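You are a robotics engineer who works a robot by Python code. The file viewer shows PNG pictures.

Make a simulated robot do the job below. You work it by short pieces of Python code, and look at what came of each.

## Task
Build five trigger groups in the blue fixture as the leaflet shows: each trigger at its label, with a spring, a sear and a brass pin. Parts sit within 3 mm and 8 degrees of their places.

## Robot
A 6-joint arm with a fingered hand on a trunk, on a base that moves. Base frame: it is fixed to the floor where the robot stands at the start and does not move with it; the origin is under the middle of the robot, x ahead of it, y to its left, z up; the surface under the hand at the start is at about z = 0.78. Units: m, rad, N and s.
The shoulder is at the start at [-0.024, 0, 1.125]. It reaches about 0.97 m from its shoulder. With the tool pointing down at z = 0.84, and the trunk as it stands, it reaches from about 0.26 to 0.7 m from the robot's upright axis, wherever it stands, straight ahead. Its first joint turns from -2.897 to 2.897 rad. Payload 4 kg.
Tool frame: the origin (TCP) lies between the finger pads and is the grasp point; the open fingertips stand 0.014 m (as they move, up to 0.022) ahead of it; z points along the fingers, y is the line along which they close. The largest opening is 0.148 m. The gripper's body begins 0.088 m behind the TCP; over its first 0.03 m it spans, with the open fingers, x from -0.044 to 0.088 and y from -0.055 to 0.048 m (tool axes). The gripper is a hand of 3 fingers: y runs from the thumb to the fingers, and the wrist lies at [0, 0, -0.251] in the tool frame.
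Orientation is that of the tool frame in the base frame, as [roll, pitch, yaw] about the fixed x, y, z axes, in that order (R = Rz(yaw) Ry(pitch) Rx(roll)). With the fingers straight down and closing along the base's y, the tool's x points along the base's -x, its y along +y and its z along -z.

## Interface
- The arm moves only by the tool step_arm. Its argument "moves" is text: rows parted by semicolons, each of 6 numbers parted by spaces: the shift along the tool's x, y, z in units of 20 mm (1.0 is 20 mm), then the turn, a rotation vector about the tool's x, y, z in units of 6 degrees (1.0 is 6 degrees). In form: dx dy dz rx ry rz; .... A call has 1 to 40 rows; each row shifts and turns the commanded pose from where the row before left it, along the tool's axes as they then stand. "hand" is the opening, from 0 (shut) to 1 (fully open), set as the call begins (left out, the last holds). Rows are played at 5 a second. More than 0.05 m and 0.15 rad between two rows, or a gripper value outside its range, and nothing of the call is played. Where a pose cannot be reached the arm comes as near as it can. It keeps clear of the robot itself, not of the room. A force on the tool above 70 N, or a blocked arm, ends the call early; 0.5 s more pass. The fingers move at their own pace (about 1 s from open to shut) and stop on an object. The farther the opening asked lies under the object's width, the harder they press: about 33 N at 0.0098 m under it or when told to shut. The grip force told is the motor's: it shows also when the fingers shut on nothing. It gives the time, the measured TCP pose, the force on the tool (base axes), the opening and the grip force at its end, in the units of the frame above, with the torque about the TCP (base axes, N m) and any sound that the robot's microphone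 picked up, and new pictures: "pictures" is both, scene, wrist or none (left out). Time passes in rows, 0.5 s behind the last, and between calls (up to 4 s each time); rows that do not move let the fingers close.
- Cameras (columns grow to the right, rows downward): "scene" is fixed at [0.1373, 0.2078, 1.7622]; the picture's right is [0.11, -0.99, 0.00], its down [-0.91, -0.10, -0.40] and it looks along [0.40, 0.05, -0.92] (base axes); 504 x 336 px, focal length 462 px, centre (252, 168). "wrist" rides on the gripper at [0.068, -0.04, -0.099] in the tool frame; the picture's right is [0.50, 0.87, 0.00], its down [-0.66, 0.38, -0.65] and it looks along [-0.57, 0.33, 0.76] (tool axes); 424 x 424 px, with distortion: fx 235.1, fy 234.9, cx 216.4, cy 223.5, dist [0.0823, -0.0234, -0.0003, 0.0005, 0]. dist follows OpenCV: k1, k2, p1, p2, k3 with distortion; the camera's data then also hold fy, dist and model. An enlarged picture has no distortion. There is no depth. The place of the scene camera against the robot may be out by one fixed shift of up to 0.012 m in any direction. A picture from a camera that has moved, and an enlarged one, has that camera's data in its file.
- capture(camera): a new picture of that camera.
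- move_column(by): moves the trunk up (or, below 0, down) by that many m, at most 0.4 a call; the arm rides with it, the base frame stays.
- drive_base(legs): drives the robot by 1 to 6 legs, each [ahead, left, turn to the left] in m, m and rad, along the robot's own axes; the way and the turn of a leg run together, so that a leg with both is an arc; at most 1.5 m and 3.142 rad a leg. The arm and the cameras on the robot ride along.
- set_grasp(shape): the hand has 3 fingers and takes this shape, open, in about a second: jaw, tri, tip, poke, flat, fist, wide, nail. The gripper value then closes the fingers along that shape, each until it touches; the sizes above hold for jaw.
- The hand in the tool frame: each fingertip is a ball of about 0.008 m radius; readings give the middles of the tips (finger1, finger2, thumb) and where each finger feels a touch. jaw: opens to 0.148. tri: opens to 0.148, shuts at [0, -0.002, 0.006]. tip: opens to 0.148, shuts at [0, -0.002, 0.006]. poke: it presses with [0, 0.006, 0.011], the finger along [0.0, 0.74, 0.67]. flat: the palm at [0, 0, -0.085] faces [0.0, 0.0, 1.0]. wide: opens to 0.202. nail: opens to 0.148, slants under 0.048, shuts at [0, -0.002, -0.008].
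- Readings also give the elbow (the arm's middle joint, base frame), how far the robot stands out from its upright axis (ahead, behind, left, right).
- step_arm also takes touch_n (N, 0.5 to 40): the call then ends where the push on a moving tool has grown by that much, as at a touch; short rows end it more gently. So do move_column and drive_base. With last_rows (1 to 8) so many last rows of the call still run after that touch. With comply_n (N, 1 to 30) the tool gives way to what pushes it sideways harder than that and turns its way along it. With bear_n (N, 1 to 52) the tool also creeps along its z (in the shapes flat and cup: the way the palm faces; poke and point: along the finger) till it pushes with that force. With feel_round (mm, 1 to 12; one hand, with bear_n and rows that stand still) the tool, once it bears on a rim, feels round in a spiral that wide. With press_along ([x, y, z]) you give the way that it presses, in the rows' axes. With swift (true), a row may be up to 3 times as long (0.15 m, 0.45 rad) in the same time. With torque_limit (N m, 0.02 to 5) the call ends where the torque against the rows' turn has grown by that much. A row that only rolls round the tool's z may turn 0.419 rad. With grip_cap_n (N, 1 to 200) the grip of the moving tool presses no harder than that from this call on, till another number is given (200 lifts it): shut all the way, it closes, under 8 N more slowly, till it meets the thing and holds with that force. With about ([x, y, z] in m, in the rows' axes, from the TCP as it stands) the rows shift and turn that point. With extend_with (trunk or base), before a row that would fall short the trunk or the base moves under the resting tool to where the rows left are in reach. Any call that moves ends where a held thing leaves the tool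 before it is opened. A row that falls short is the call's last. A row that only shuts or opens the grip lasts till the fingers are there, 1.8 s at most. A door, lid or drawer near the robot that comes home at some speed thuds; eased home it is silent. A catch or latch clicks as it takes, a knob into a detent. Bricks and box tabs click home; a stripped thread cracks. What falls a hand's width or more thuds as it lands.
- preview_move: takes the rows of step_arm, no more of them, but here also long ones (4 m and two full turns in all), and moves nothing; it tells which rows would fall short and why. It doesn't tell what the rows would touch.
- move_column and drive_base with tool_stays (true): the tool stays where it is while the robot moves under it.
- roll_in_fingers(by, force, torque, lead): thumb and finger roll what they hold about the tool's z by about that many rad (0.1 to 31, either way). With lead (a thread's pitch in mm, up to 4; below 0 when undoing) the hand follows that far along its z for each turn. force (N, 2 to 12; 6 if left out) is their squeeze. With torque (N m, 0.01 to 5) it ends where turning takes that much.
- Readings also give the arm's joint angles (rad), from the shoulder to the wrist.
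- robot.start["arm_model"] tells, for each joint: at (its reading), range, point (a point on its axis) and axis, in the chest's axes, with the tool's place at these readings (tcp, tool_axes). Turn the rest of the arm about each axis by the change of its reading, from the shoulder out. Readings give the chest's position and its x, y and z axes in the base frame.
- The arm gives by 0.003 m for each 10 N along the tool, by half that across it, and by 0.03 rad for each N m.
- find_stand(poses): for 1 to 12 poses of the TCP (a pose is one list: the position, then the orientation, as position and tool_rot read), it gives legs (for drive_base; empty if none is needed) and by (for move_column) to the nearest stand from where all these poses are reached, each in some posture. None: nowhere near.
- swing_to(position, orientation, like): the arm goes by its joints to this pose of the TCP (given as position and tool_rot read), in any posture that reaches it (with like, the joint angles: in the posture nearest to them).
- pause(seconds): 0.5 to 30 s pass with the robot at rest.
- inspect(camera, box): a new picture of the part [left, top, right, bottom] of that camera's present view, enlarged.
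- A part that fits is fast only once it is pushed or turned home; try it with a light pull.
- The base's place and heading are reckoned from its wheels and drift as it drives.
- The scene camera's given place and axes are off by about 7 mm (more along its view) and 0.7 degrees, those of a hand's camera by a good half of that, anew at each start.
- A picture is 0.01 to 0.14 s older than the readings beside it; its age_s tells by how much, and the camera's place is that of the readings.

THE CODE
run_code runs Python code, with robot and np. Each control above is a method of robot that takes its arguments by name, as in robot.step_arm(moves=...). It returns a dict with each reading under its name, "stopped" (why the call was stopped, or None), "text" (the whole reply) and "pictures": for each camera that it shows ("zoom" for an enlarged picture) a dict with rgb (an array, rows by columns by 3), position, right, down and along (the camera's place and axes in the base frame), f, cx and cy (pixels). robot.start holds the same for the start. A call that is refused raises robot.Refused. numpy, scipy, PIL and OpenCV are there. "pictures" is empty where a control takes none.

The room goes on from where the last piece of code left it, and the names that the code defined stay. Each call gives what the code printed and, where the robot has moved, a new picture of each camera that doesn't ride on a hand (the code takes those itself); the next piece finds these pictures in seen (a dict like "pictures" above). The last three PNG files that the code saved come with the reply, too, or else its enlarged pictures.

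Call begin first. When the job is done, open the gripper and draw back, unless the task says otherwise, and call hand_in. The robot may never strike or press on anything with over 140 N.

Request:
begin()

```text
The code runs in /workdir/runs/start0.
clock: 0.0
position: [0.4236, 0.1055, 1.0647]
tool_rot: [-3.141, 0.002, 3.14]
force: [-0.3, 0.4, 0.0]
torque: [-0.02, 0.01, 0.01]
width: 0.1477
gripper_force: 0.0
shape: jaw
fingertips: [[0.0702, 0.0406, 0.0059], [-0.0711, 0.0411, 0.0068], [0.0002, -0.083, 0.0059]]
joint angles: [-0.248, 0.178, 0.0, 1.836, -0.038, 1.0, -1.304]
elbow: [0.119, 0.0246, 1.4705]
trunk travel left (down, up): [-0.275, 0.042]
robot x, y, heading: [0.0035, -0.0008, -0.002]
stands out: [0.507, 0.278, 0.371, 0.26]
chest position: [-0.0545, 0.0007, 1.1295]
chest axes: [[0.9912, 0.0, -0.1322], [0.0, 1.0, 0.0], [0.1322, 0.0, 0.9912]]
at 0 s; pictures: scene
```

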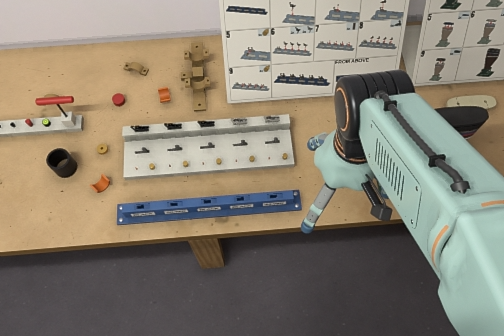

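```python
import json
print({k:v for k,v in robot.start.items() if k not in('pictures','text')})
from PIL import Image
def save(p,name):
    Image.fromarray(np.asarray(p['rgb']).astype(np.uint8)).save(name)
r=robot.inspect(camera='scene',box=[215,0,415,110]); save(r['pictures']['zoom'],'a.png'); print(r['text']); print({k:v for k,v in r['pictures']['zoom'].items() if k!='rgb'}, r['pictures']['zoom']['rgb'].shape)
r=robot.inspect(camera='scene',box=[110,105,310,235]); save(r['pictures']['zoom'],'b.png')
r=robot.capture(camera='wrist'); save(r['pictures']['wrist'],'c.png'); print({k:v for k,v in r['pictures']['wrist'].items() if k!='rgb'})
```

```text
{'stopped': None, 'clock': 0.0, 'position': [0.4236, 0.1055, 1.0647], 'tool_rot': [-3.141, 0.002, 3.14], 'force': [-0.3, 0.4, 0.0], 'torque': [-0.02, 0.01, 0.01], 'width': 0.1477, 'gripper_force': 0.0, 'shape': 'jaw', 'fingertips': [[0.0702, 0.0406, 0.0059], [-0.0711, 0.0411, 0.0068], [0.0002, -0.083, 0.0059]], 'joint angles': [-0.248, 0.178, 0.0, 1.836, -0.038, 1.0, -1.304], 'elbow': [0.119, 0.0246, 1.4705], 'trunk travel left (down, up)': [-0.275, 0.042], 'robot x, y, heading': [0.0035, -0.0008, -0.002], 'stands out': [0.507, 0.278, 0.371, 0.26], 'chest position': [-0.0545, 0.0007, 1.1295], 'chest axes': [[0.9912, 0.0, -0.1322], [0.0, 1.0, 0.0], [0.1322, 0.0, 0.9912]], 'arm_model': {'at': [-0.24801, 0.17837, 0.0, 1.83539, -0.03875, 0.99938, -1.30394], 'range': [[-2.86234, 2.86234], [-1.46608, 2.05949], [0.0, 0.0], [0.03491, 2.56563], [-2.86234, 2.86234], [-2.00713, 2.00713], [-3.00197, 3.00197]], 'point': [[0.03, 0.0, -0.1675], [0.03, 0.0, 0.0], [0.0493, 0.0049, 0.1105], [0.1307, 0.0255, 0.3617], [0.2433, 0.054, 0.3487], [0.4491, 0.1062, 0.2479], [0.4584, 0.1062, 0.1785]], 'axis': [[0.0, 0.0, -1.0], [-0.2455, 0.9694, 0.0],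 [0.0, 0.0, 0.0], [-0.2455, 0.9694, 0.0], [0.8758, 0.2218, -0.4286], [-0.2614, 0.9646, -0.0349], [0.1323, 0.0, -0.9912]], 'slides': [False, False, False, False, False, False, False], 'tcp': [0.4823, 0.1061, -0.0005], 'tool_axes': [[-0.9912, 0.0, -0.1323], [0.0, 1.0, 0.0], [0.1323, 0.0, -0.9912]]}}
2.52 times; it has an f, cx and cy of its own
{'position': array([0.1373, 0.2078, 1.7622]), 'right': array([ 0.1138, -0.9935,  0.    ]), 'down': array([-0.911 , -0.1043, -0.399 ]), 'along': array([ 0.3964,  0.0454, -0.917 ]), 'f': 1163.2, 'cx': 93.2, 'cy': 423.4, 'age_s': 0.063} (336, 504, 3)
{'position': array([0.355 , 0.067 , 1.1633]), 'right': array([-4.990e-01,  8.666e-01, -4.000e-04]), 'down': array([0.6562, 0.3781, 0.653 ]), 'along': array([ 0.566 ,  0.3256, -0.7574]), 'f': 235.1, 'cx': 216.4, 'cy': 223.5, 'fy': 234.9, 'dist': array([ 0.0823, -0.0234, -0.0003,  0.0005,  0.    ]), 'model': 'radial', 'age_s': 0.028}
at 0 s; pictures: a.png, b.png, c.png
```

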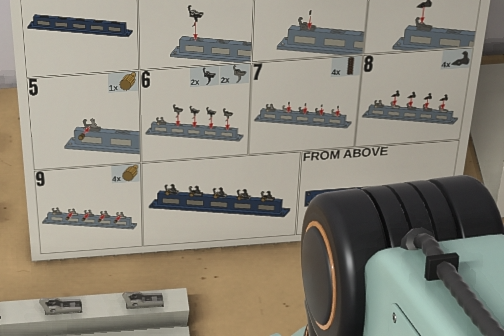

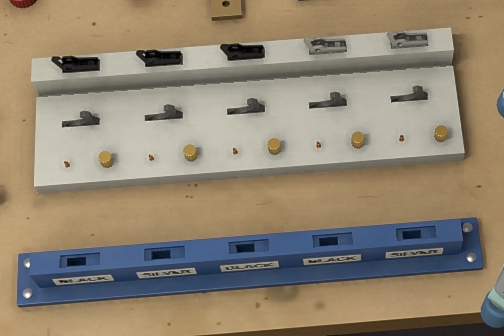

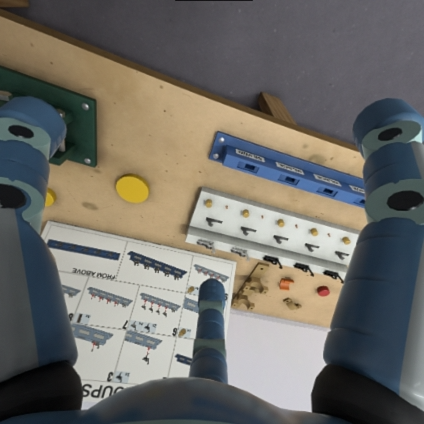

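```python
def zoom(cam,box,name=None,rot=0):
    r=robot.inspect(camera=cam,box=[int(b) for b in box]); p=r['pictures']['zoom']
    if name:
        im=Image.fromarray(np.asarray(p['rgb']).astype(np.uint8))
        if rot: im=im.rotate(rot,expand=True)
        im.save(name)
    return p
p=zoom('wrist',[40,220,240,420],'a.png',180); print(p['rgb'].shape)
p=zoom('scene',[120,110,204,166],'b.png')
p=zoom('scene',[215,105,299,161],'c.png')
```

```text
(424, 424, 3)
at 0 s; pictures: a.png, b.png, c.png
```

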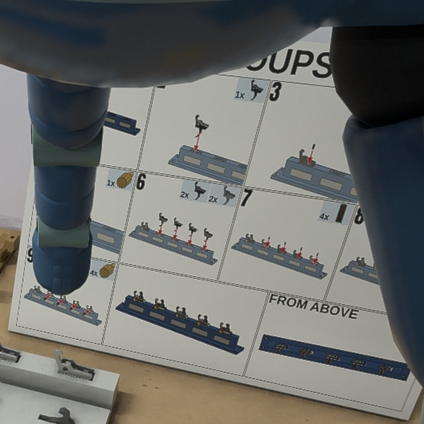

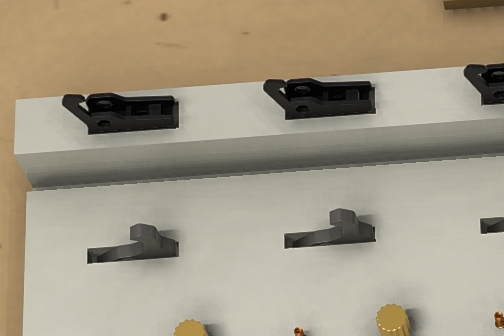

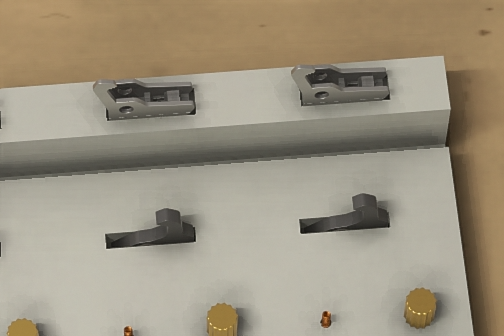

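```python
from scipy.spatial.transform import Rotation as Rot
import cv2
np.set_printoptions(precision=4,suppress=True,linewidth=150)
def ray(p,u,v):
    if 'dist' in p and p.get('dist') is not None:
        K=np.array([[p['f'],0,p['cx']],[0,p.get('fy',p['f']),p['cy']],[0,0,1]])
        x,y=cv2.undistortPoints(np.array([[[u,v]]],float),K,np.array(p['dist'],float))[0,0]
    else:
        x=(u-p['cx'])/p['f'];y=(v-p['cy'])/p['f']
    d=np.array(p['along'])+x*np.array(p['right'])+y*np.array(p['down'])
    return np.array(p['position']),d/np.linalg.norm(d)
def onz(p,u,v,z):
    o,d=ray(p,u,v); return o+d*(z-o[2])/d[2]
def proj(p,P):
    q=np.array(P)-np.array(p['position'])
    x=q@np.array(p['right']);y=q@np.array(p['down']);z=q@np.array(p['along'])
    x=x/z;y=y/z
    if p.get('dist') is not None:
        k1,k2,p1,p2,k3=p['dist'];r2=x*x+y*y;s=1+k1*r2+k2*r2*r2
        x,y=x*s+2*p1*x*y+p2*(r2+2*x*x),y*s+p1*(r2+2*y*y)+2*p2*x*y
    return np.array([p['f']*x+p['cx'],p.get('fy',p['f'])*y+p['cy']]).T
S=robot.start['pictures']['scene']
for n,(u,v,z) in dict(fixL=(117,224,.78),fixR=(301,210,.78),fixLb=(118,205,.785),fixRb=(300,190,.785),trayFL=(124,177,.78),trayFR=(295,165,.78),trayBL=(122,127,.81),trayBR=(289,115,.81),leafL=(227,103,.78),leafR=(400,88,.78),edge=(0,256,.78),edge2=(400,224,.78)).items(): print(n,onz(S,u,v,z))
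zoom('scene',[215,0,315,66],'a.png');zoom('scene',[305,0,405,66],'b.png');zoom('scene',[220,50,340,110],'c.png')
```

```text
fixL [0.3943 0.5367 0.78  ]
fixR [0.4728 0.1361 0.78  ]
fixLb [0.4363 0.5429 0.785 ]
fixRb [0.5182 0.1422 0.785 ]
trayFL [0.5059 0.5465 0.78  ]
trayFR [0.5808 0.1579 0.78  ]
trayBL [0.6182 0.5691 0.81  ]
trayBR [0.6949 0.1835 0.81  ]
leafL [0.7289 0.3378 0.78  ]
leafR [ 0.8217 -0.0877  0.78  ]
edge [0.2961 0.7695 0.78  ]
edge2 [ 0.4653 -0.083   0.78  ]
at 0 s; pictures: a.png, b.png, c.png
```

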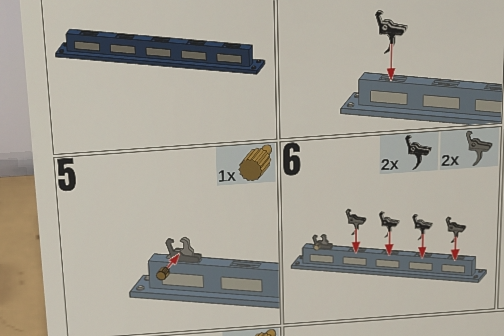

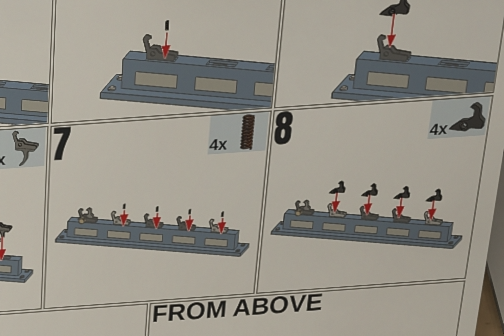

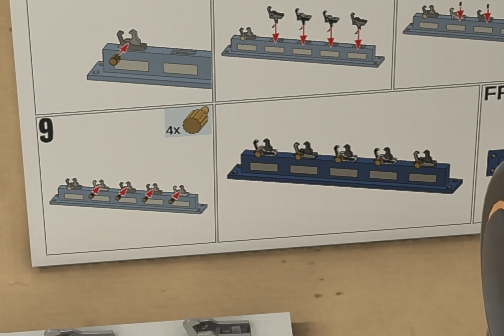

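```python
last=dict(robot.start)
def pose(r=None):
    r=r or last
    return np.array(r['position'],float),Rot.from_euler('xyz',r['tool_rot']).as_matrix()
def upd(r):
    global last
    last=r; return r
def brief(r=None):
    r=r or last
    print('t',r.get('clock'),'p',r['position'],'rot',r['tool_rot'],'F',r['force'],'T',r['torque'],'w',r['width'],'gf',r['gripper_force'],'stop',r['stopped'])
def mkrows(p0,R0,p1,R1,step=0.03,astep=0.12,n=None):
    rv=Rot.from_matrix(R0.T@R1).as_rotvec()
    if n is None: n=max(1,int(np.ceil(max(np.linalg.norm(p1-p0)/step,np.linalg.norm(rv)/astep))))
    rows=[];Rp=R0
    for i in range(n):
        d=Rp.T@((p1-p0)/n)/0.02
        rows.append(np.r_[d,rv/n/np.radians(6)])
        Rp=Rp@Rot.from_rotvec(rv/n).as_matrix()
    return rows
def fmt(rows): return '; '.join(' '.join('%.5f'%x for x in r) for r in rows)
r=upd(robot.drive_base(legs=[[0,0.25,0],[0,0,0.193]])); print(r['text'])
print({k:v for k,v in r['pictures']['scene'].items() if k!='rgb'})
```

```text
clock: 3.7
position: [0.3989, 0.4395, 1.0643]
tool_rot: [3.141, 0.0, -2.961]
force: [-0.3, 0.0, 0.0]
torque: [-0.01, -0.04, 0.01]
width: 0.1477
gripper_force: 0.1
shape: jaw
fingertips: [[0.0702, 0.0406, 0.0059], [-0.0711, 0.0411, 0.0068], [0.0002, -0.083, 0.0059]]
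joint angles: [-0.248, 0.178, 0.0, 1.836, -0.038, 1.0, -1.304]
elbow: [0.1161, 0.3032, 1.471]
trunk travel left (down, up): [-0.275, 0.042]
robot x, y, heading: [0.0017, 0.2581, 0.183]
stands out: [0.507, 0.278, 0.371, 0.26]
chest position: [-0.0515, 0.2498, 1.129]
chest axes: [[0.9751, 0.1779, -0.1323], [-0.1794, 0.9838, 0.0], [0.1301, 0.0237, 0.9912]]
{'position': array([0.1373, 0.2078, 1.7622]), 'right': array([ 0.1138, -0.9935,  0.    ]), 'down': array([-0.911 , -0.1043, -0.399 ]), 'along': array([ 0.3964,  0.0454, -0.917 ]), 'f': 461.6, 'cx': 252.0, 'cy': 168.0, 'age_s': 0.109}
at 4 s; pictures: scene
```

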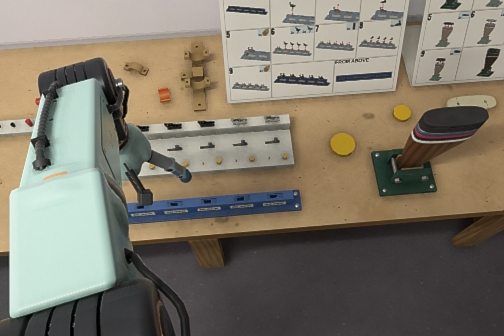

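```python
TH=0.193
def Rz(a): return Rot.from_euler('z',a).as_matrix()
def Ry(a): return Rot.from_euler('y',a).as_matrix()
def Rx(a): return Rot.from_euler('x',a).as_matrix()
RD=np.diag([-1.,1,-1])
def goto(p1,R1=None,step=0.03,astep=0.12,n=None,tail=0,verbose=True,**kw):
    p0,R0=pose()
    if R1 is None: R1=R0
    rows=mkrows(p0,R0,np.array(p1,float),R1,step,astep,n)+[np.zeros(6)]*tail
    r=None
    for i in range(0,len(rows),40):
        r=upd(robot.step_arm(moves=fmt(rows[i:i+40]),**kw))
        if r['stopped']: break
    if verbose: brief()
    return r
def prev(p1,R1):
    p0,R0=pose()
    rows=mkrows(p0,R0,np.array(p1,float),R1,0.05,0.15)
    return robot.preview_move(moves=fmt(rows))['text']
def cap(name=None,rot=0):
    r=robot.capture(camera='wrist'); p=r['pictures']['wrist']
    if name:
        im=Image.fromarray(np.asarray(p['rgb']).astype(np.uint8))
        if rot: im=im.rotate(rot,expand=True)
        im.save(name)
    return p
R1=Rz(TH)@Ry(-np.radians(45))@RD@Rz(np.radians(30))
print(R1)
print(prev([0.60,0.13,1.03],R1))
```

```text
[[-0.6969  0.1809  0.694 ]
 [ 0.3733  0.9178  0.1356]
 [-0.6124  0.3536 -0.7071]]
every row is in reach
fingertips at the last pose, as now bent (base frame): [[0.562, 0.195, 0.998], [0.661, 0.142, 1.085], [0.589, 0.056, 0.998]]
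at 4 s; pictures: scene
```

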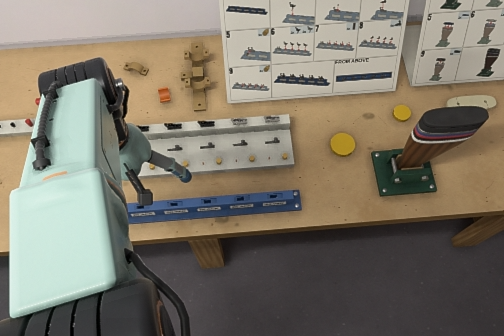

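```python
goto([0.60,0.16,1.03],R1)
p=cap('a.png',180)
```

```text
t 6.7 p [0.5973, 0.1585, 1.0311] rot [2.681, 0.661, 2.649] F [-0.3, 0.0, -0.3] T [-0.03, -0.03, 0.0] w 0.1477 gf 0.1 stop None
at 7 s; pictures: scene, a.png
```

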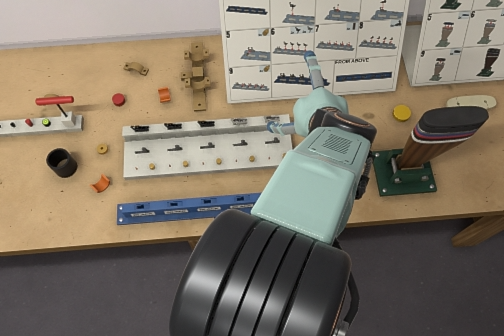

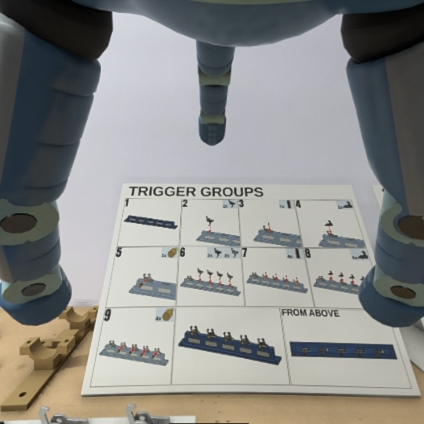

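```python
def zr(cx,cy,half,name,scale=2):
    # box given in the 180-degree rotated picture
    u=424-cx;v=424-cy
    p=zoom('wrist',[u-half,v-half,u+half,v+half])
    im=Image.fromarray(np.asarray(p['rgb']).astype(np.uint8)).rotate(180)
    im=im.resize((im.width*scale,im.height*scale),Image.LANCZOS); im.save(name); return p
zr(212,223,35,'a.png');zr(270,223,35,'b.png');zr(330,223,35,'c.png')
```

```text
at 7 s; pictures: a.png, b.png, c.png
```

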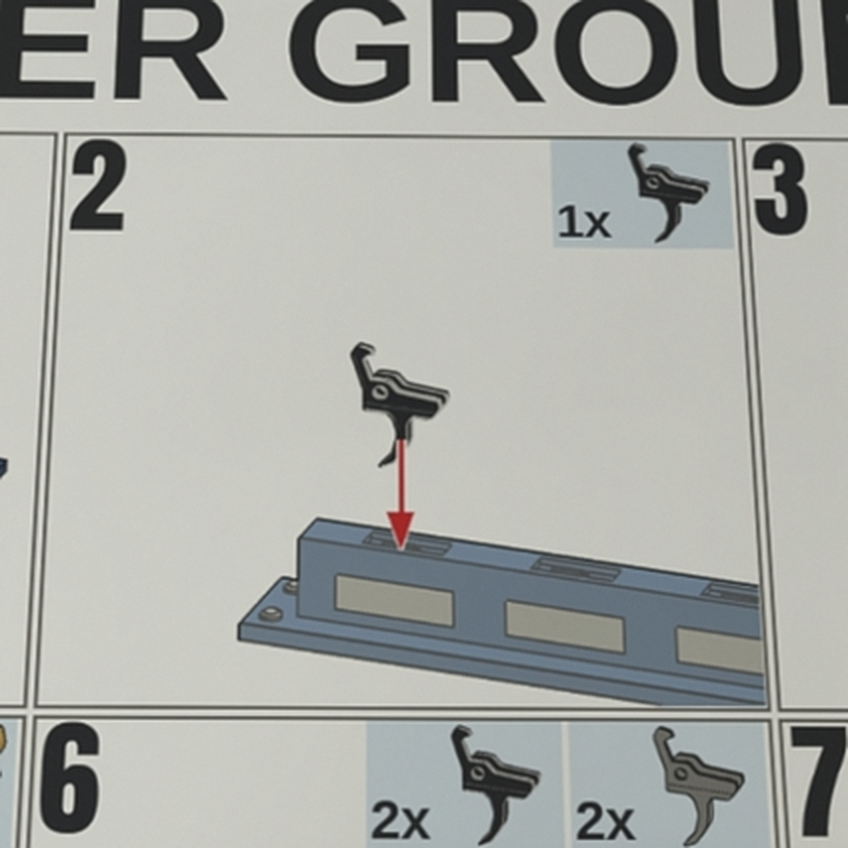

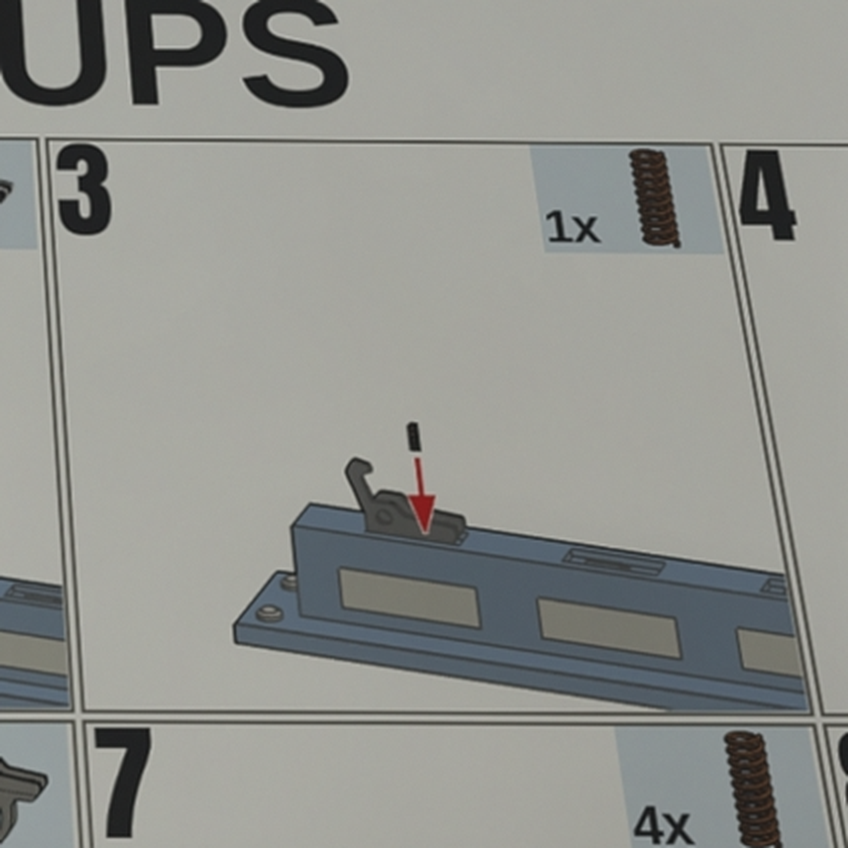

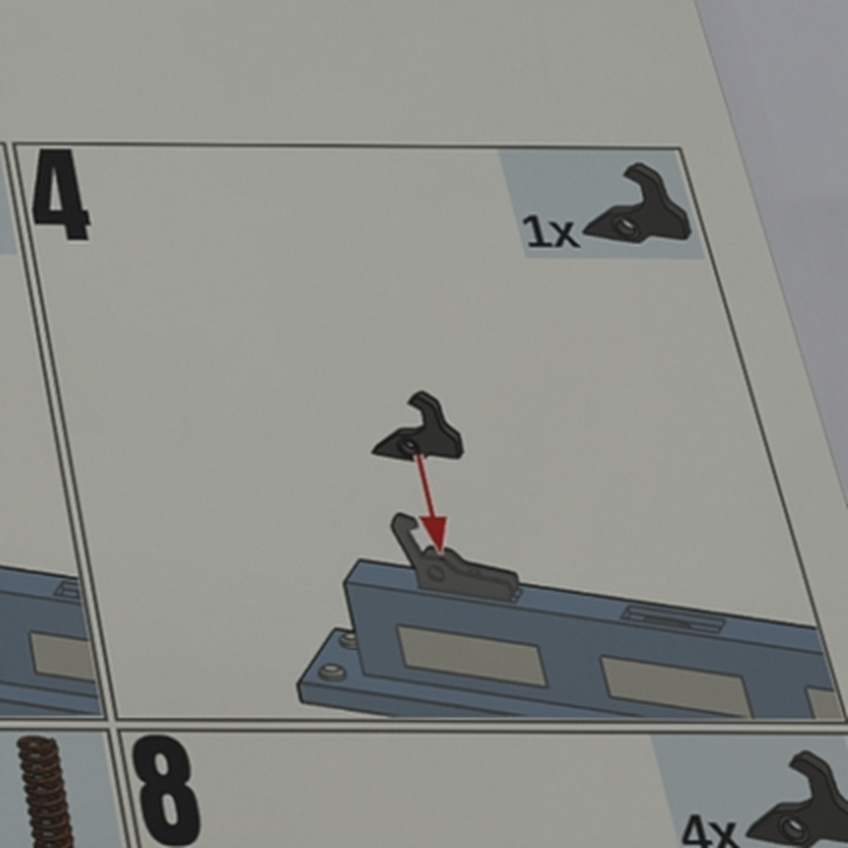

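```python
zr(145,278,35,'a.png');zr(215,342,40,'b.png');zr(322,345,40,'c.png')
```

```text
at 7 s; pictures: a.png, b.png, c.png
```

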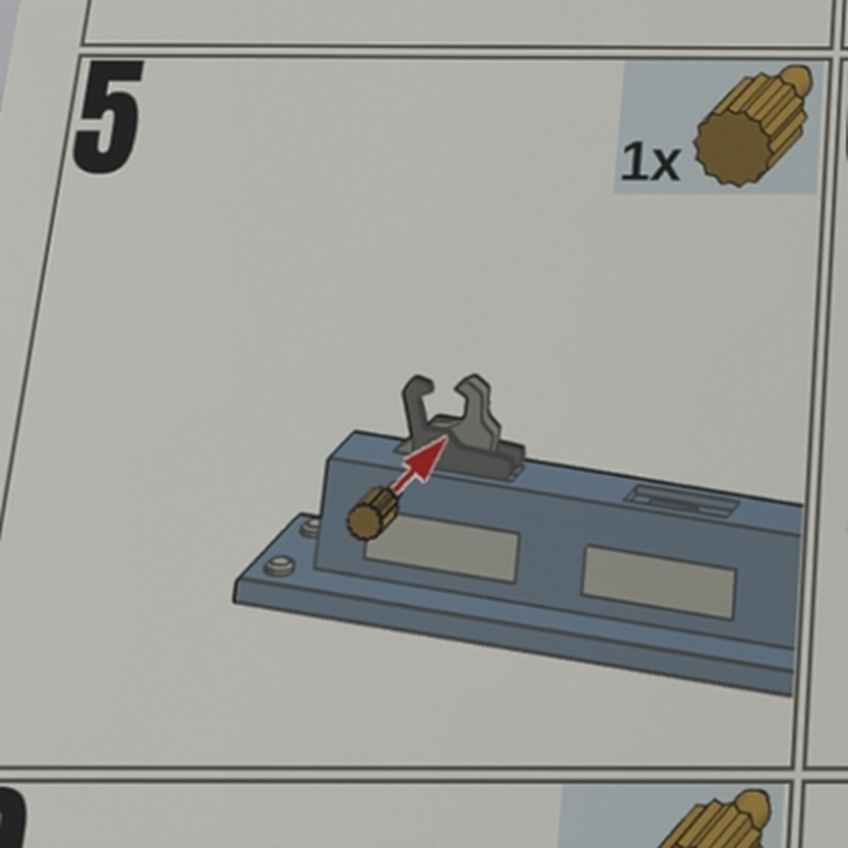

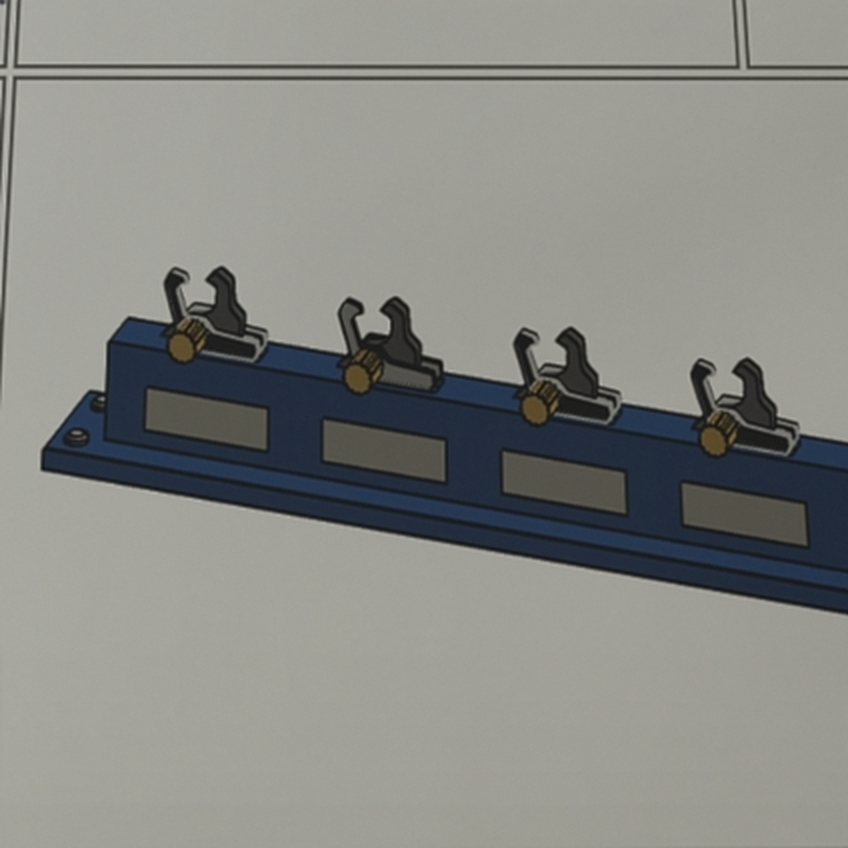

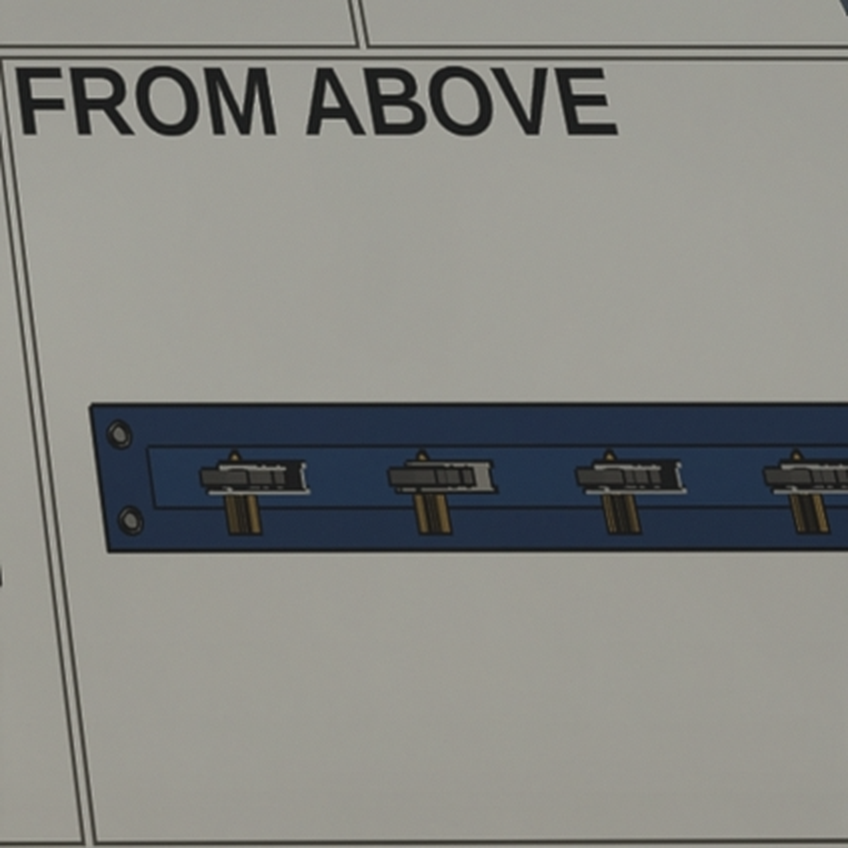

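```python
RW=Rz(TH)
def W(x,y,z): return RW@np.array([x,y,z])
def toW(p): return RW.T@np.array(p)
print(toW([0.455,0.34,0.8]))
RA=RW@np.array([[0,1,0],[1,0,0],[0,0,-1.]])   # tool y = +ex, x=+ey
RB=RW@np.array([[0,-1,0],[-1,0,0],[0,0,-1.]]) # tool y = -ex, x=-ey
R0=RW@RD
goto(W(0.52,0.25,1.0),R0)
print(last['joint angles'])
for R in (RA,RB): print(prev(W(0.52,0.25,0.9),R))
def hand(h,n=3,**kw):
    return upd(robot.step_arm(moves=fmt([np.zeros(6)]*n),hand=float(h),**kw))
for sh in ('tip','nail'):
    upd(robot.set_grasp(shape=sh))
    for h in (0.4,0.25,0.15,0.1,0.05,0.0):
        r=hand(h,grip_cap_n=8); print(sh,h,r['width'],r['gripper_force'],r['fingertips'])
    cap(sh+'.png',180)
```

```text
[0.5118 0.2464 0.8   ]
t 9.0 p [0.4654, 0.3462, 1.0012] rot [3.142, 0.002, -2.945] F [0.4, 1.1, 0.7] T [0.0, 0.02, 0.05] w 0.1477 gf 0.0 stop None
[-0.003, 0.344, 0.0, 1.782, 0.0, 0.881, -1.583]
every row is in reach
fingertips at the last pose, as now bent (base frame): [[0.488, 0.423, 0.893], [0.515, 0.283, 0.893], [0.38, 0.33, 0.894]]
would fall short: row 11 (row 11: joint 6 at its end (1 is at the shoulder); short by 0.006 m and 0.105 rad; no clear posture reaches the last pose from here; it does with the base 0.071 m ahead and 0.071 to the left; it does with the tool turned by [-0.14, -0.209, 0.0] rad about the base axes; with extend_with the robot looks for a place from which the rows are in reach)
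fingertips at the last pose, as now bent (base frame): [[0.434, 0.268, 0.893], [0.407, 0.407, 0.894], [0.541, 0.361, 0.893]]
tip 0.4 0.0589 0.0 [[0.0325, 0.0184, 0.0058], [-0.0324, 0.0185, 0.0059], [0.0001, -0.0376, 0.006]]
tip 0.25 0.0351 0.1 [[0.0223, 0.012, 0.0057], [-0.0221, 0.0129, 0.0054], [-0.0003, -0.0256, 0.0057]]
tip 0.15 0.022 0.1 [[0.0158, 0.0101, 0.006], [-0.0162, 0.0103, 0.0059], [0.0, -0.0189, 0.0059]]
tip 0.1 0.0144 0.0 [[0.0138, 0.0066, 0.0066], [-0.0118, 0.0073, 0.0061], [-0.0005, -0.0152, 0.0043]]
tip 0.05 0.0073 0.0 [[0.01, 0.0057, 0.0053], [-0.0087, 0.0049, 0.005], [0.0007, -0.0114, 0.0056]]
tip 0.0 0.0001 8.2 [[0.0058, 0.0042, 0.007], [-0.006, 0.0041, 0.0059], [0.0, -0.0062, 0.0063]]
nail 0.4 0.0573 0.0 [[0.0321, 0.019, -0.0019], [-0.0325, 0.0186, -0.0023], [-0.0004, -0.0368, -0.0017]]
nail 0.25 0.0379 0.0 [[0.0227, 0.0127, -0.0082], [-0.0233, 0.0132, -0.0086], [-0.0004, -0.0261, -0.0082]]
nail 0.15 0.0214 0.1 [[0.0159, 0.0088, -0.008], [-0.0156, 0.0101, -0.0083], [-0.0004, -0.0185, -0.0073]]
nail 0.1 0.014 0.0 [[0.0125, 0.0072, -0.0082], [-0.0126, 0.0067, -0.0078], [0.0, -0.0156, -0.0082]]
nail 0.05 0.0078 0.1 [[0.01, 0.0054, -0.0094], [-0.0097, 0.0054, -0.0089], [0.0, -0.0106, -0.0078]]
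nail 0.0 0.0 7.8 [[0.0047, 0.0042, -0.0088], [-0.0074, 0.0042, -0.0074], [-0.0004, -0.0072, -0.0074]]
at 30 s; pictures: scene, tip.png, nail.png
```

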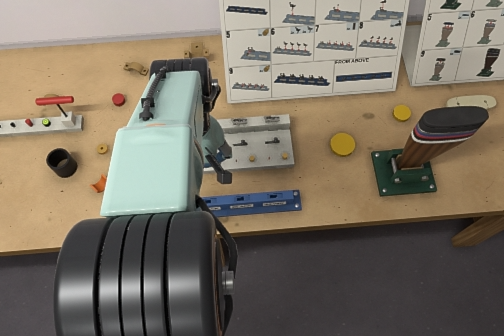

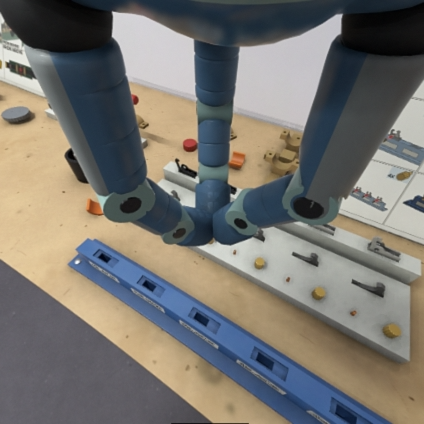

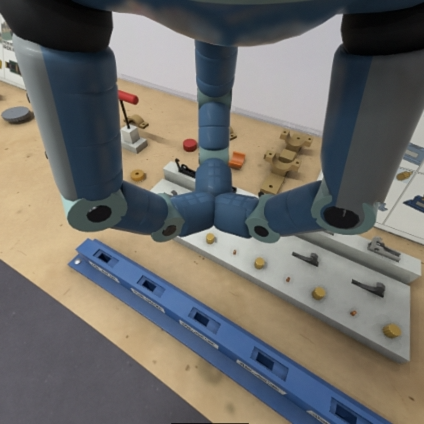

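```python
import time
t=time.time(); zr(212,215,50,'a.png'); print(time.time()-t)
upd(robot.set_grasp(shape='tip')); r=hand(0.06); print(r['width'],r['fingertips']); zr(212,215,50,'b.png')
upd(robot.set_grasp(shape='jaw')); r=hand(0.06); print(r['width'],r['fingertips']); zr(212,215,50,'c.png')
print(r['text'])
```

```text
1.3003466129302979
0.0091 [[0.0095, 0.0062, 0.0064], [-0.0096, 0.006, 0.0061], [0.0005, -0.0126, 0.0061]]
0.0086 [[0.0079, 0.0038, 0.0049], [-0.0064, 0.0047, 0.0052], [0.0005, -0.0115, 0.0047]]
clock: 38.5
position: [0.4656, 0.3463, 1.0012]
tool_rot: [3.14, 0.001, -2.947]
force: [0.2, -0.2, 0.4]
mean force: [0.09, -0.03, 0.04]
torque: [0.0, -0.02, -0.06]
width: 0.0086
gripper_force: 0.0
shape: jaw
fingertips: [[0.0079, 0.0038, 0.0049], [-0.0064, 0.0047, 0.0052], [0.0005, -0.0115, 0.0047]]
joint angles: [-0.003, 0.344, 0.0, 1.782, 0.002, 0.881, -1.583]
elbow: [0.1775, 0.2905, 1.4409]
joints allow a turn about the tool's z of: [4.538, -1.396]
trunk travel left (down, up): [-0.275, 0.042]
robot x, y, heading: [0.0017, 0.2581, 0.185]
stands out: [0.524, 0.278, 0.371, 0.26]
chest position: [-0.0516, 0.2497, 1.129]
chest axes: [[0.9751, 0.1782, -0.1322], [-0.1798, 0.9837, 0.0], [0.1301, 0.0238, 0.9912]]
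at 39 s; pictures: scene, a.png, b.png, c.png
```

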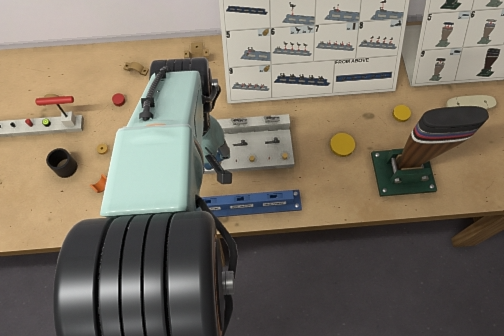

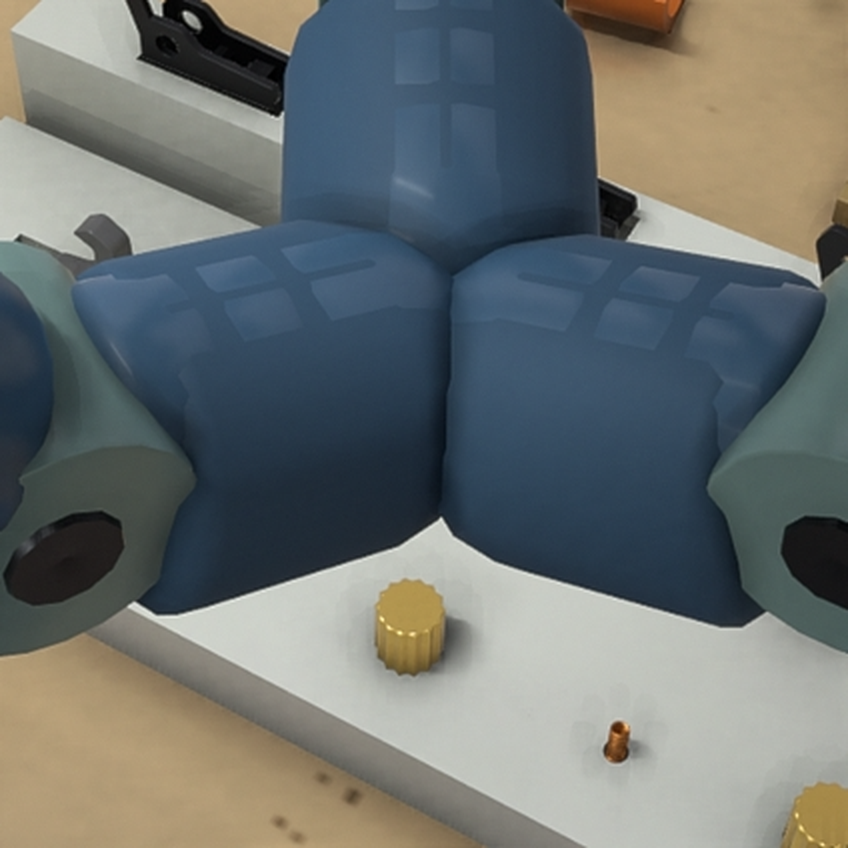

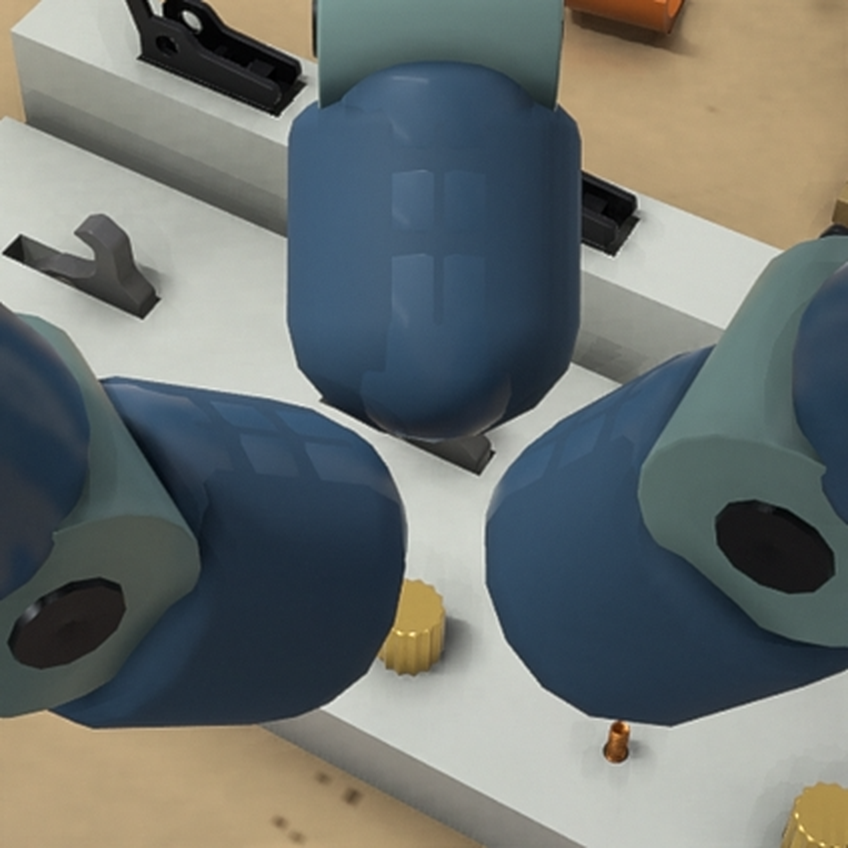

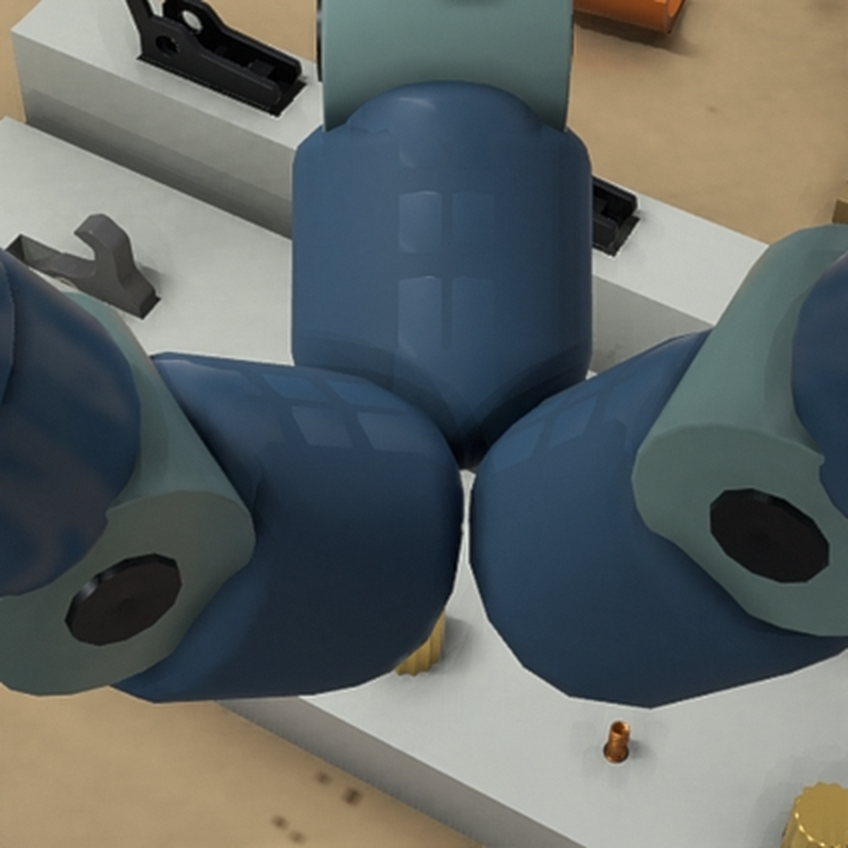

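```python
for sh in ('jaw','tri'):
    upd(robot.set_grasp(shape=sh))
    for h in (0.6,0.4,0.25,0.15,0.1,0.07,0.04,0.0):
        r=hand(h); print(sh,h,r['width'],r['gripper_force'],r['fingertips'])
upd(robot.set_grasp(shape='jaw')); hand(1.0)
print(robot.start['pictures'].keys())
p=zoom('wrist',[100,20,240,160]); print({k:v for k,v in p.items() if k!='rgb'})
pp,RR=pose(); print(RR.T@(p['position']-pp), RR.T@p['right'],RR.T@p['down'],RR.T@p['along'])
p=zoom('wrist',[0,0,424,424],'a.png'); print({k:v for k,v in p.items() if k!='rgb'})
```

```text
jaw 0.6 0.0889 0.0 [[0.0449, 0.0258, 0.0059], [-0.045, 0.0258, 0.006], [-0.0003, -0.0527, 0.0053]]
jaw 0.4 0.0579 0.1 [[0.0332, 0.0178, 0.0056], [-0.0331, 0.0185, 0.0057], [-0.0005, -0.0372, 0.0066]]
jaw 0.25 0.0374 0.1 [[0.0221, 0.014, 0.0059], [-0.0229, 0.0136, 0.0055], [0.0, -0.026, 0.0061]]
jaw 0.15 0.0219 0.0 [[0.0158, 0.0084, 0.0054], [-0.0159, 0.0092, 0.0062], [-0.0001, -0.0199, 0.0063]]
jaw 0.1 0.0152 0.1 [[0.0136, 0.0074, 0.0059], [-0.0135, 0.0073, 0.0063], [-0.0002, -0.016, 0.0062]]
jaw 0.07 0.0101 0.0 [[0.011, 0.0058, 0.0057], [-0.0116, 0.0059, 0.0061], [0.0009, -0.0132, 0.006]]
jaw 0.04 0.0064 0.0 [[0.0083, 0.0052, 0.0051], [-0.0091, 0.0055, 0.0047], [0.0001, -0.0109, 0.0067]]
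jaw 0.0 0.0 7.7 [[0.0058, 0.0036, 0.0058], [-0.0053, 0.0043, 0.0058], [-0.0002, -0.0052, 0.0063]]
tri 0.6 0.0887 0.0 [[0.0449, 0.0265, 0.0072], [-0.0448, 0.0261, 0.0058], [-0.0006, -0.0528, 0.0058]]
tri 0.4 0.0577 0.1 [[0.032, 0.018, 0.0063], [-0.0318, 0.0185, 0.0058], [-0.0004, -0.0373, 0.0066]]
tri 0.25 0.0367 0.0 [[0.0224, 0.0122, 0.0061], [-0.0219, 0.0137, 0.0062], [-0.0004, -0.0258, 0.0064]]
tri 0.15 0.0211 0.1 [[0.016, 0.0086, 0.0061], [-0.0157, 0.0087, 0.0062], [-0.0007, -0.0182, 0.0056]]
tri 0.1 0.0128 0.1 [[0.0124, 0.007, 0.0064], [-0.0121, 0.0072, 0.0059], [0.0001, -0.0155, 0.0057]]
tri 0.07 0.01 0.0 [[0.0107, 0.0057, 0.0064], [-0.0109, 0.0063, 0.0059], [0.0002, -0.0132, 0.0063]]
tri 0.04 0.0061 0.0 [[0.0097, 0.0062, 0.0059], [-0.0096, 0.0055, 0.0056], [0.0006, -0.0114, 0.006]]
tri 0.0 0.0001 7.9 [[0.0057, 0.004, 0.0059], [-0.0062, 0.0035, 0.0064], [-0.0002, -0.0061, 0.0065]]
dict_keys(['scene', 'wrist'])
{'position': array([0.4062, 0.294 , 1.0981]), 'right': array([-0.6586,  0.7526,  0.0011]), 'down': array([0.569 , 0.497 , 0.6552]), 'along': array([ 0.4925,  0.4321, -0.7555]), 'f': 726.0, 'cx': 351.6, 'cy': 608.2, 'age_s': 0.031}
[ 0.0683 -0.0397 -0.097 ] [ 0.5006  0.8657 -0.0002] [-0.655   0.3786 -0.6539] [-0.566   0.3275  0.7566]
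{'position': array([0.4062, 0.294 , 1.0981]), 'right': array([-0.6586,  0.7526,  0.0011]), 'down': array([0.569 , 0.497 , 0.6552]), 'along': array([ 0.4925,  0.4321, -0.7555]), 'f': 246.4, 'cx': 216.2, 'cy': 222.4, 'age_s': 0.031}
at 65 s; pictures: scene, a.png
```

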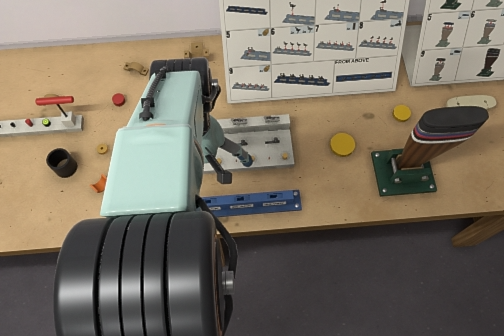

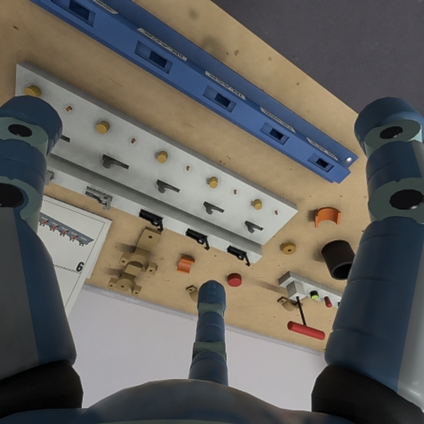

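```python
views=[]
def tiles(boxes):
    return [zoom('wrist',b) for b in boxes]
BOX=[[x,y,x+120,y+120] for y in (4,114) for x in (52,152,252)]+[[72,224,192,344],[232,224,352,344]]
def addview(boxes=BOX):
    r=upd(robot.pause(seconds=0.5))
    pp,RR=pose(); T=tiles(boxes); p=T[0]
    views.append(dict(p=pp,R=RR,tiles=T,q=r['joint angles'],chest=r['chest position']))
    print(len(views)-1,toW(pp),'cam in tool',RR.T@(p['position']-pp), RR.T@p['along'],r['joint angles'])
def Rt(yaw=0,tx=0,ty=0):
    # yaw about vertical from the default down pose, then tilts about work x and y (deg)
    return RW@Rx(np.radians(tx))@Ry(np.radians(ty))@Rz(np.radians(yaw))@RD
print(np.abs(Rt(-90)-RA).max())
for (x,y,z,yaw,tx,ty) in [(0.56,0.25,0.93,0,0,0),(0.57,0.25,0.92,-90,0,0),(0.57,0.30,0.92,-45,0,0),(0.56,0.20,0.93,50,0,0)]:
    goto(W(x,y,z),Rt(yaw,tx,ty),verbose=True); addview()
cap('a.png',180)
```

```text
2.220446049250313e-16
t 65.7 p [0.499, 0.351, 0.929] rot [3.14, 0.0, -2.947] F [0.2, -0.1, 0.5] T [0.0, 0.02, -0.02] w 0.1476 gf 0.0 stop None
0 [0.5568 0.2492 0.9289] cam in tool [ 0.0684 -0.039  -0.0978] [-0.5658  0.3262  0.7573] [-0.003, 0.529, 0.0, 1.698, 0.002, 0.78, -1.583]
t 69.3 p [0.5137, 0.3565, 0.9207] rot [-3.137, 0.002, 1.76] F [-0.4, 0.1, 1.0] T [-0.02, 0.0, 0.01] w 0.1476 gf 0.1 stop None
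1 [0.5725 0.2512 0.9206] cam in tool [ 0.0679 -0.039  -0.0994] [-0.564   0.3272  0.7581] [-0.009, 0.574, 0.0, 1.635, -0.003, 0.803, 0.0]
t 71.6 p [0.5014, 0.4043, 0.9214] rot [-3.14, -0.001, 2.554] F [-0.6, 0.5, 0.2] T [-0.01, -0.02, -0.04] w 0.1476 gf 0.0 stop None
2 [0.5697 0.3003 0.9214] cam in tool [ 0.0682 -0.0405 -0.0963] [-0.5638  0.3274  0.7583] [-0.098, 0.576, 0.0, 1.639, -0.016, 0.798, -0.693]
t 75.3 p [0.5114, 0.3028, 0.9289] rot [3.137, 0.004, -2.076] F [-0.9, -0.1, 0.8] T [-0.01, 0.03, -0.02] w 0.1476 gf 0.0 stop None
3 [0.56   0.1992 0.9289] cam in tool [ 0.0676 -0.0391 -0.0986] [-0.5679  0.3267  0.7555] [0.094, 0.543, 0.0, 1.672, 0.024, 0.799, -2.564]
at 76 s; pictures: scene, a.png
```

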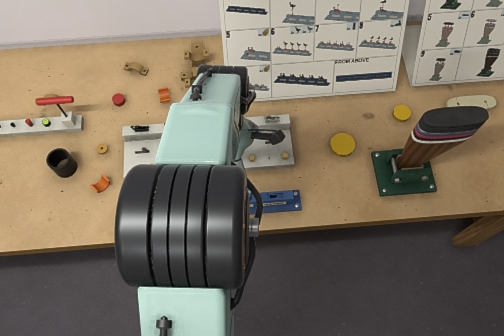

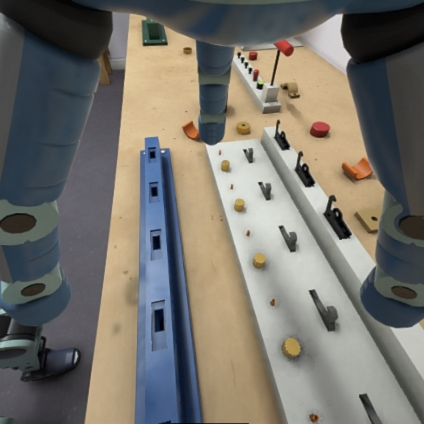

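```python
for (x,y,z,yaw,tx,ty) in [(0.55,0.22,0.93,25,0,-20),(0.57,0.28,0.93,-30,0,20),(0.58,0.28,0.92,-90,20,0),(0.56,0.22,0.92,-90,-20,0),(0.58,0.25,0.93,-140,0,0),(0.58,0.25,0.96,-170,0,0),(0.55,0.26,0.89,-70,10,10),(0.55,0.24,0.99,-20,-10,10)]:
    goto(W(x,y,z),Rt(yaw,tx,ty),verbose=True); addview()
cap('a.png',180)
```

```text
t 77.3 p [0.4964, 0.3223, 0.9297] rot [-2.985, 0.317, -2.487] F [0.5, -0.4, 0.2] T [0.0, -0.02, -0.02] w 0.1476 gf 0.0 stop None
4 [0.5495 0.2211 0.9299] cam in tool [ 0.0687 -0.0398 -0.0989] [-0.5677  0.3275  0.7553] [0.066, 0.379, 0.0, 2.049, 0.147, 0.23, -2.22]
t 80.2 p [0.5067, 0.3842, 0.9302] rot [-2.958, -0.306, 2.785] F [0.0, 0.2, -0.3] T [-0.02, -0.01, 0.03] w 0.1476 gf 0.1 stop None
5 [0.5701 0.2804 0.9305] cam in tool [ 0.0684 -0.0408 -0.0988] [-0.5655  0.3259  0.7576] [-0.054, 0.787, 0.0, 1.23, 0.007, 1.344, -1.012]
t 83.1 p [0.5158, 0.3851, 0.9187] rot [3.133, -0.346, 1.76] F [0.9, 1.0, 0.5] T [0.0, 0.0, 0.0] w 0.1476 gf 0.1 stop None
6 [0.58   0.2793 0.9187] cam in tool [ 0.0687 -0.0392 -0.0984] [-0.5686  0.3263  0.7552] [0.098, 0.623, 0.0, 1.6, 0.475, 0.876, -0.431]
t 85.2 p [0.508, 0.3231, 0.922] rot [-3.141, 0.353, 1.761] F [-0.5, 1.2, 0.2] T [-0.03, 0.02, -0.04] w 0.1476 gf 0.1 stop None
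7 [0.5606 0.2195 0.9219] cam in tool [ 0.0692 -0.0385 -0.0992] [-0.5678  0.3268  0.7556] [-0.112, 0.581, 0.0, 1.676, -0.494, 0.855, 0.447]
t 87.7 p [0.52, 0.3584, 0.929] rot [3.142, -0.001, 0.892] F [0.1, 0.1, 0.9] T [-0.04, 0.04, -0.04] w 0.1476 gf 0.1 stop None
8 [0.5792 0.252  0.9289] cam in tool [ 0.0677 -0.0385 -0.0988] [-0.5665  0.3257  0.7569] [-0.007, 0.576, 0.0, 1.604, 0.0, 0.831, 0.866]
t 89.5 p [0.5216, 0.3562, 0.9612] rot [-3.139, -0.002, 0.365] F [0.0, 0.6, -0.2] T [0.01, -0.01, 0.0] w 0.1476 gf 0.0 stop None
9 [0.5803 0.2495 0.9609] cam in tool [ 0.0681 -0.0398 -0.099 ] [-0.5643  0.3311  0.7563] [-0.003, 0.527, 0.0, 1.587, 0.0, 0.895, 1.386]
t 93.4 p [0.491, 0.3595, 0.8866] rot [-3.042, -0.225, 2.119] F [0.5, -0.1, 1.3] T [0.0, -0.02, 0.01] w 0.1476 gf 0.0 stop None
10 [0.5508 0.2586 0.8868] cam in tool [ 0.069  -0.04   -0.0992] [-0.566   0.3259  0.7573] [0.058, 0.691, 0.0, 1.548, 0.208, 0.965, -0.569]
t 95.9 p [0.4947, 0.3425, 0.9911] rot [-2.917, -0.106, 2.96] F [0.2, 0.1, -0.1] T [0.01, 0.02, 0.02] w 0.1476 gf 0.1 stop None
11 [0.551  0.2412 0.9911] cam in tool [ 0.0689 -0.0405 -0.0979] [-0.5681  0.328   0.7548] [-0.066, 0.534, 0.0, 1.497, -0.185, 1.173, -1.063]
at 96 s; pictures: scene, a.png
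```

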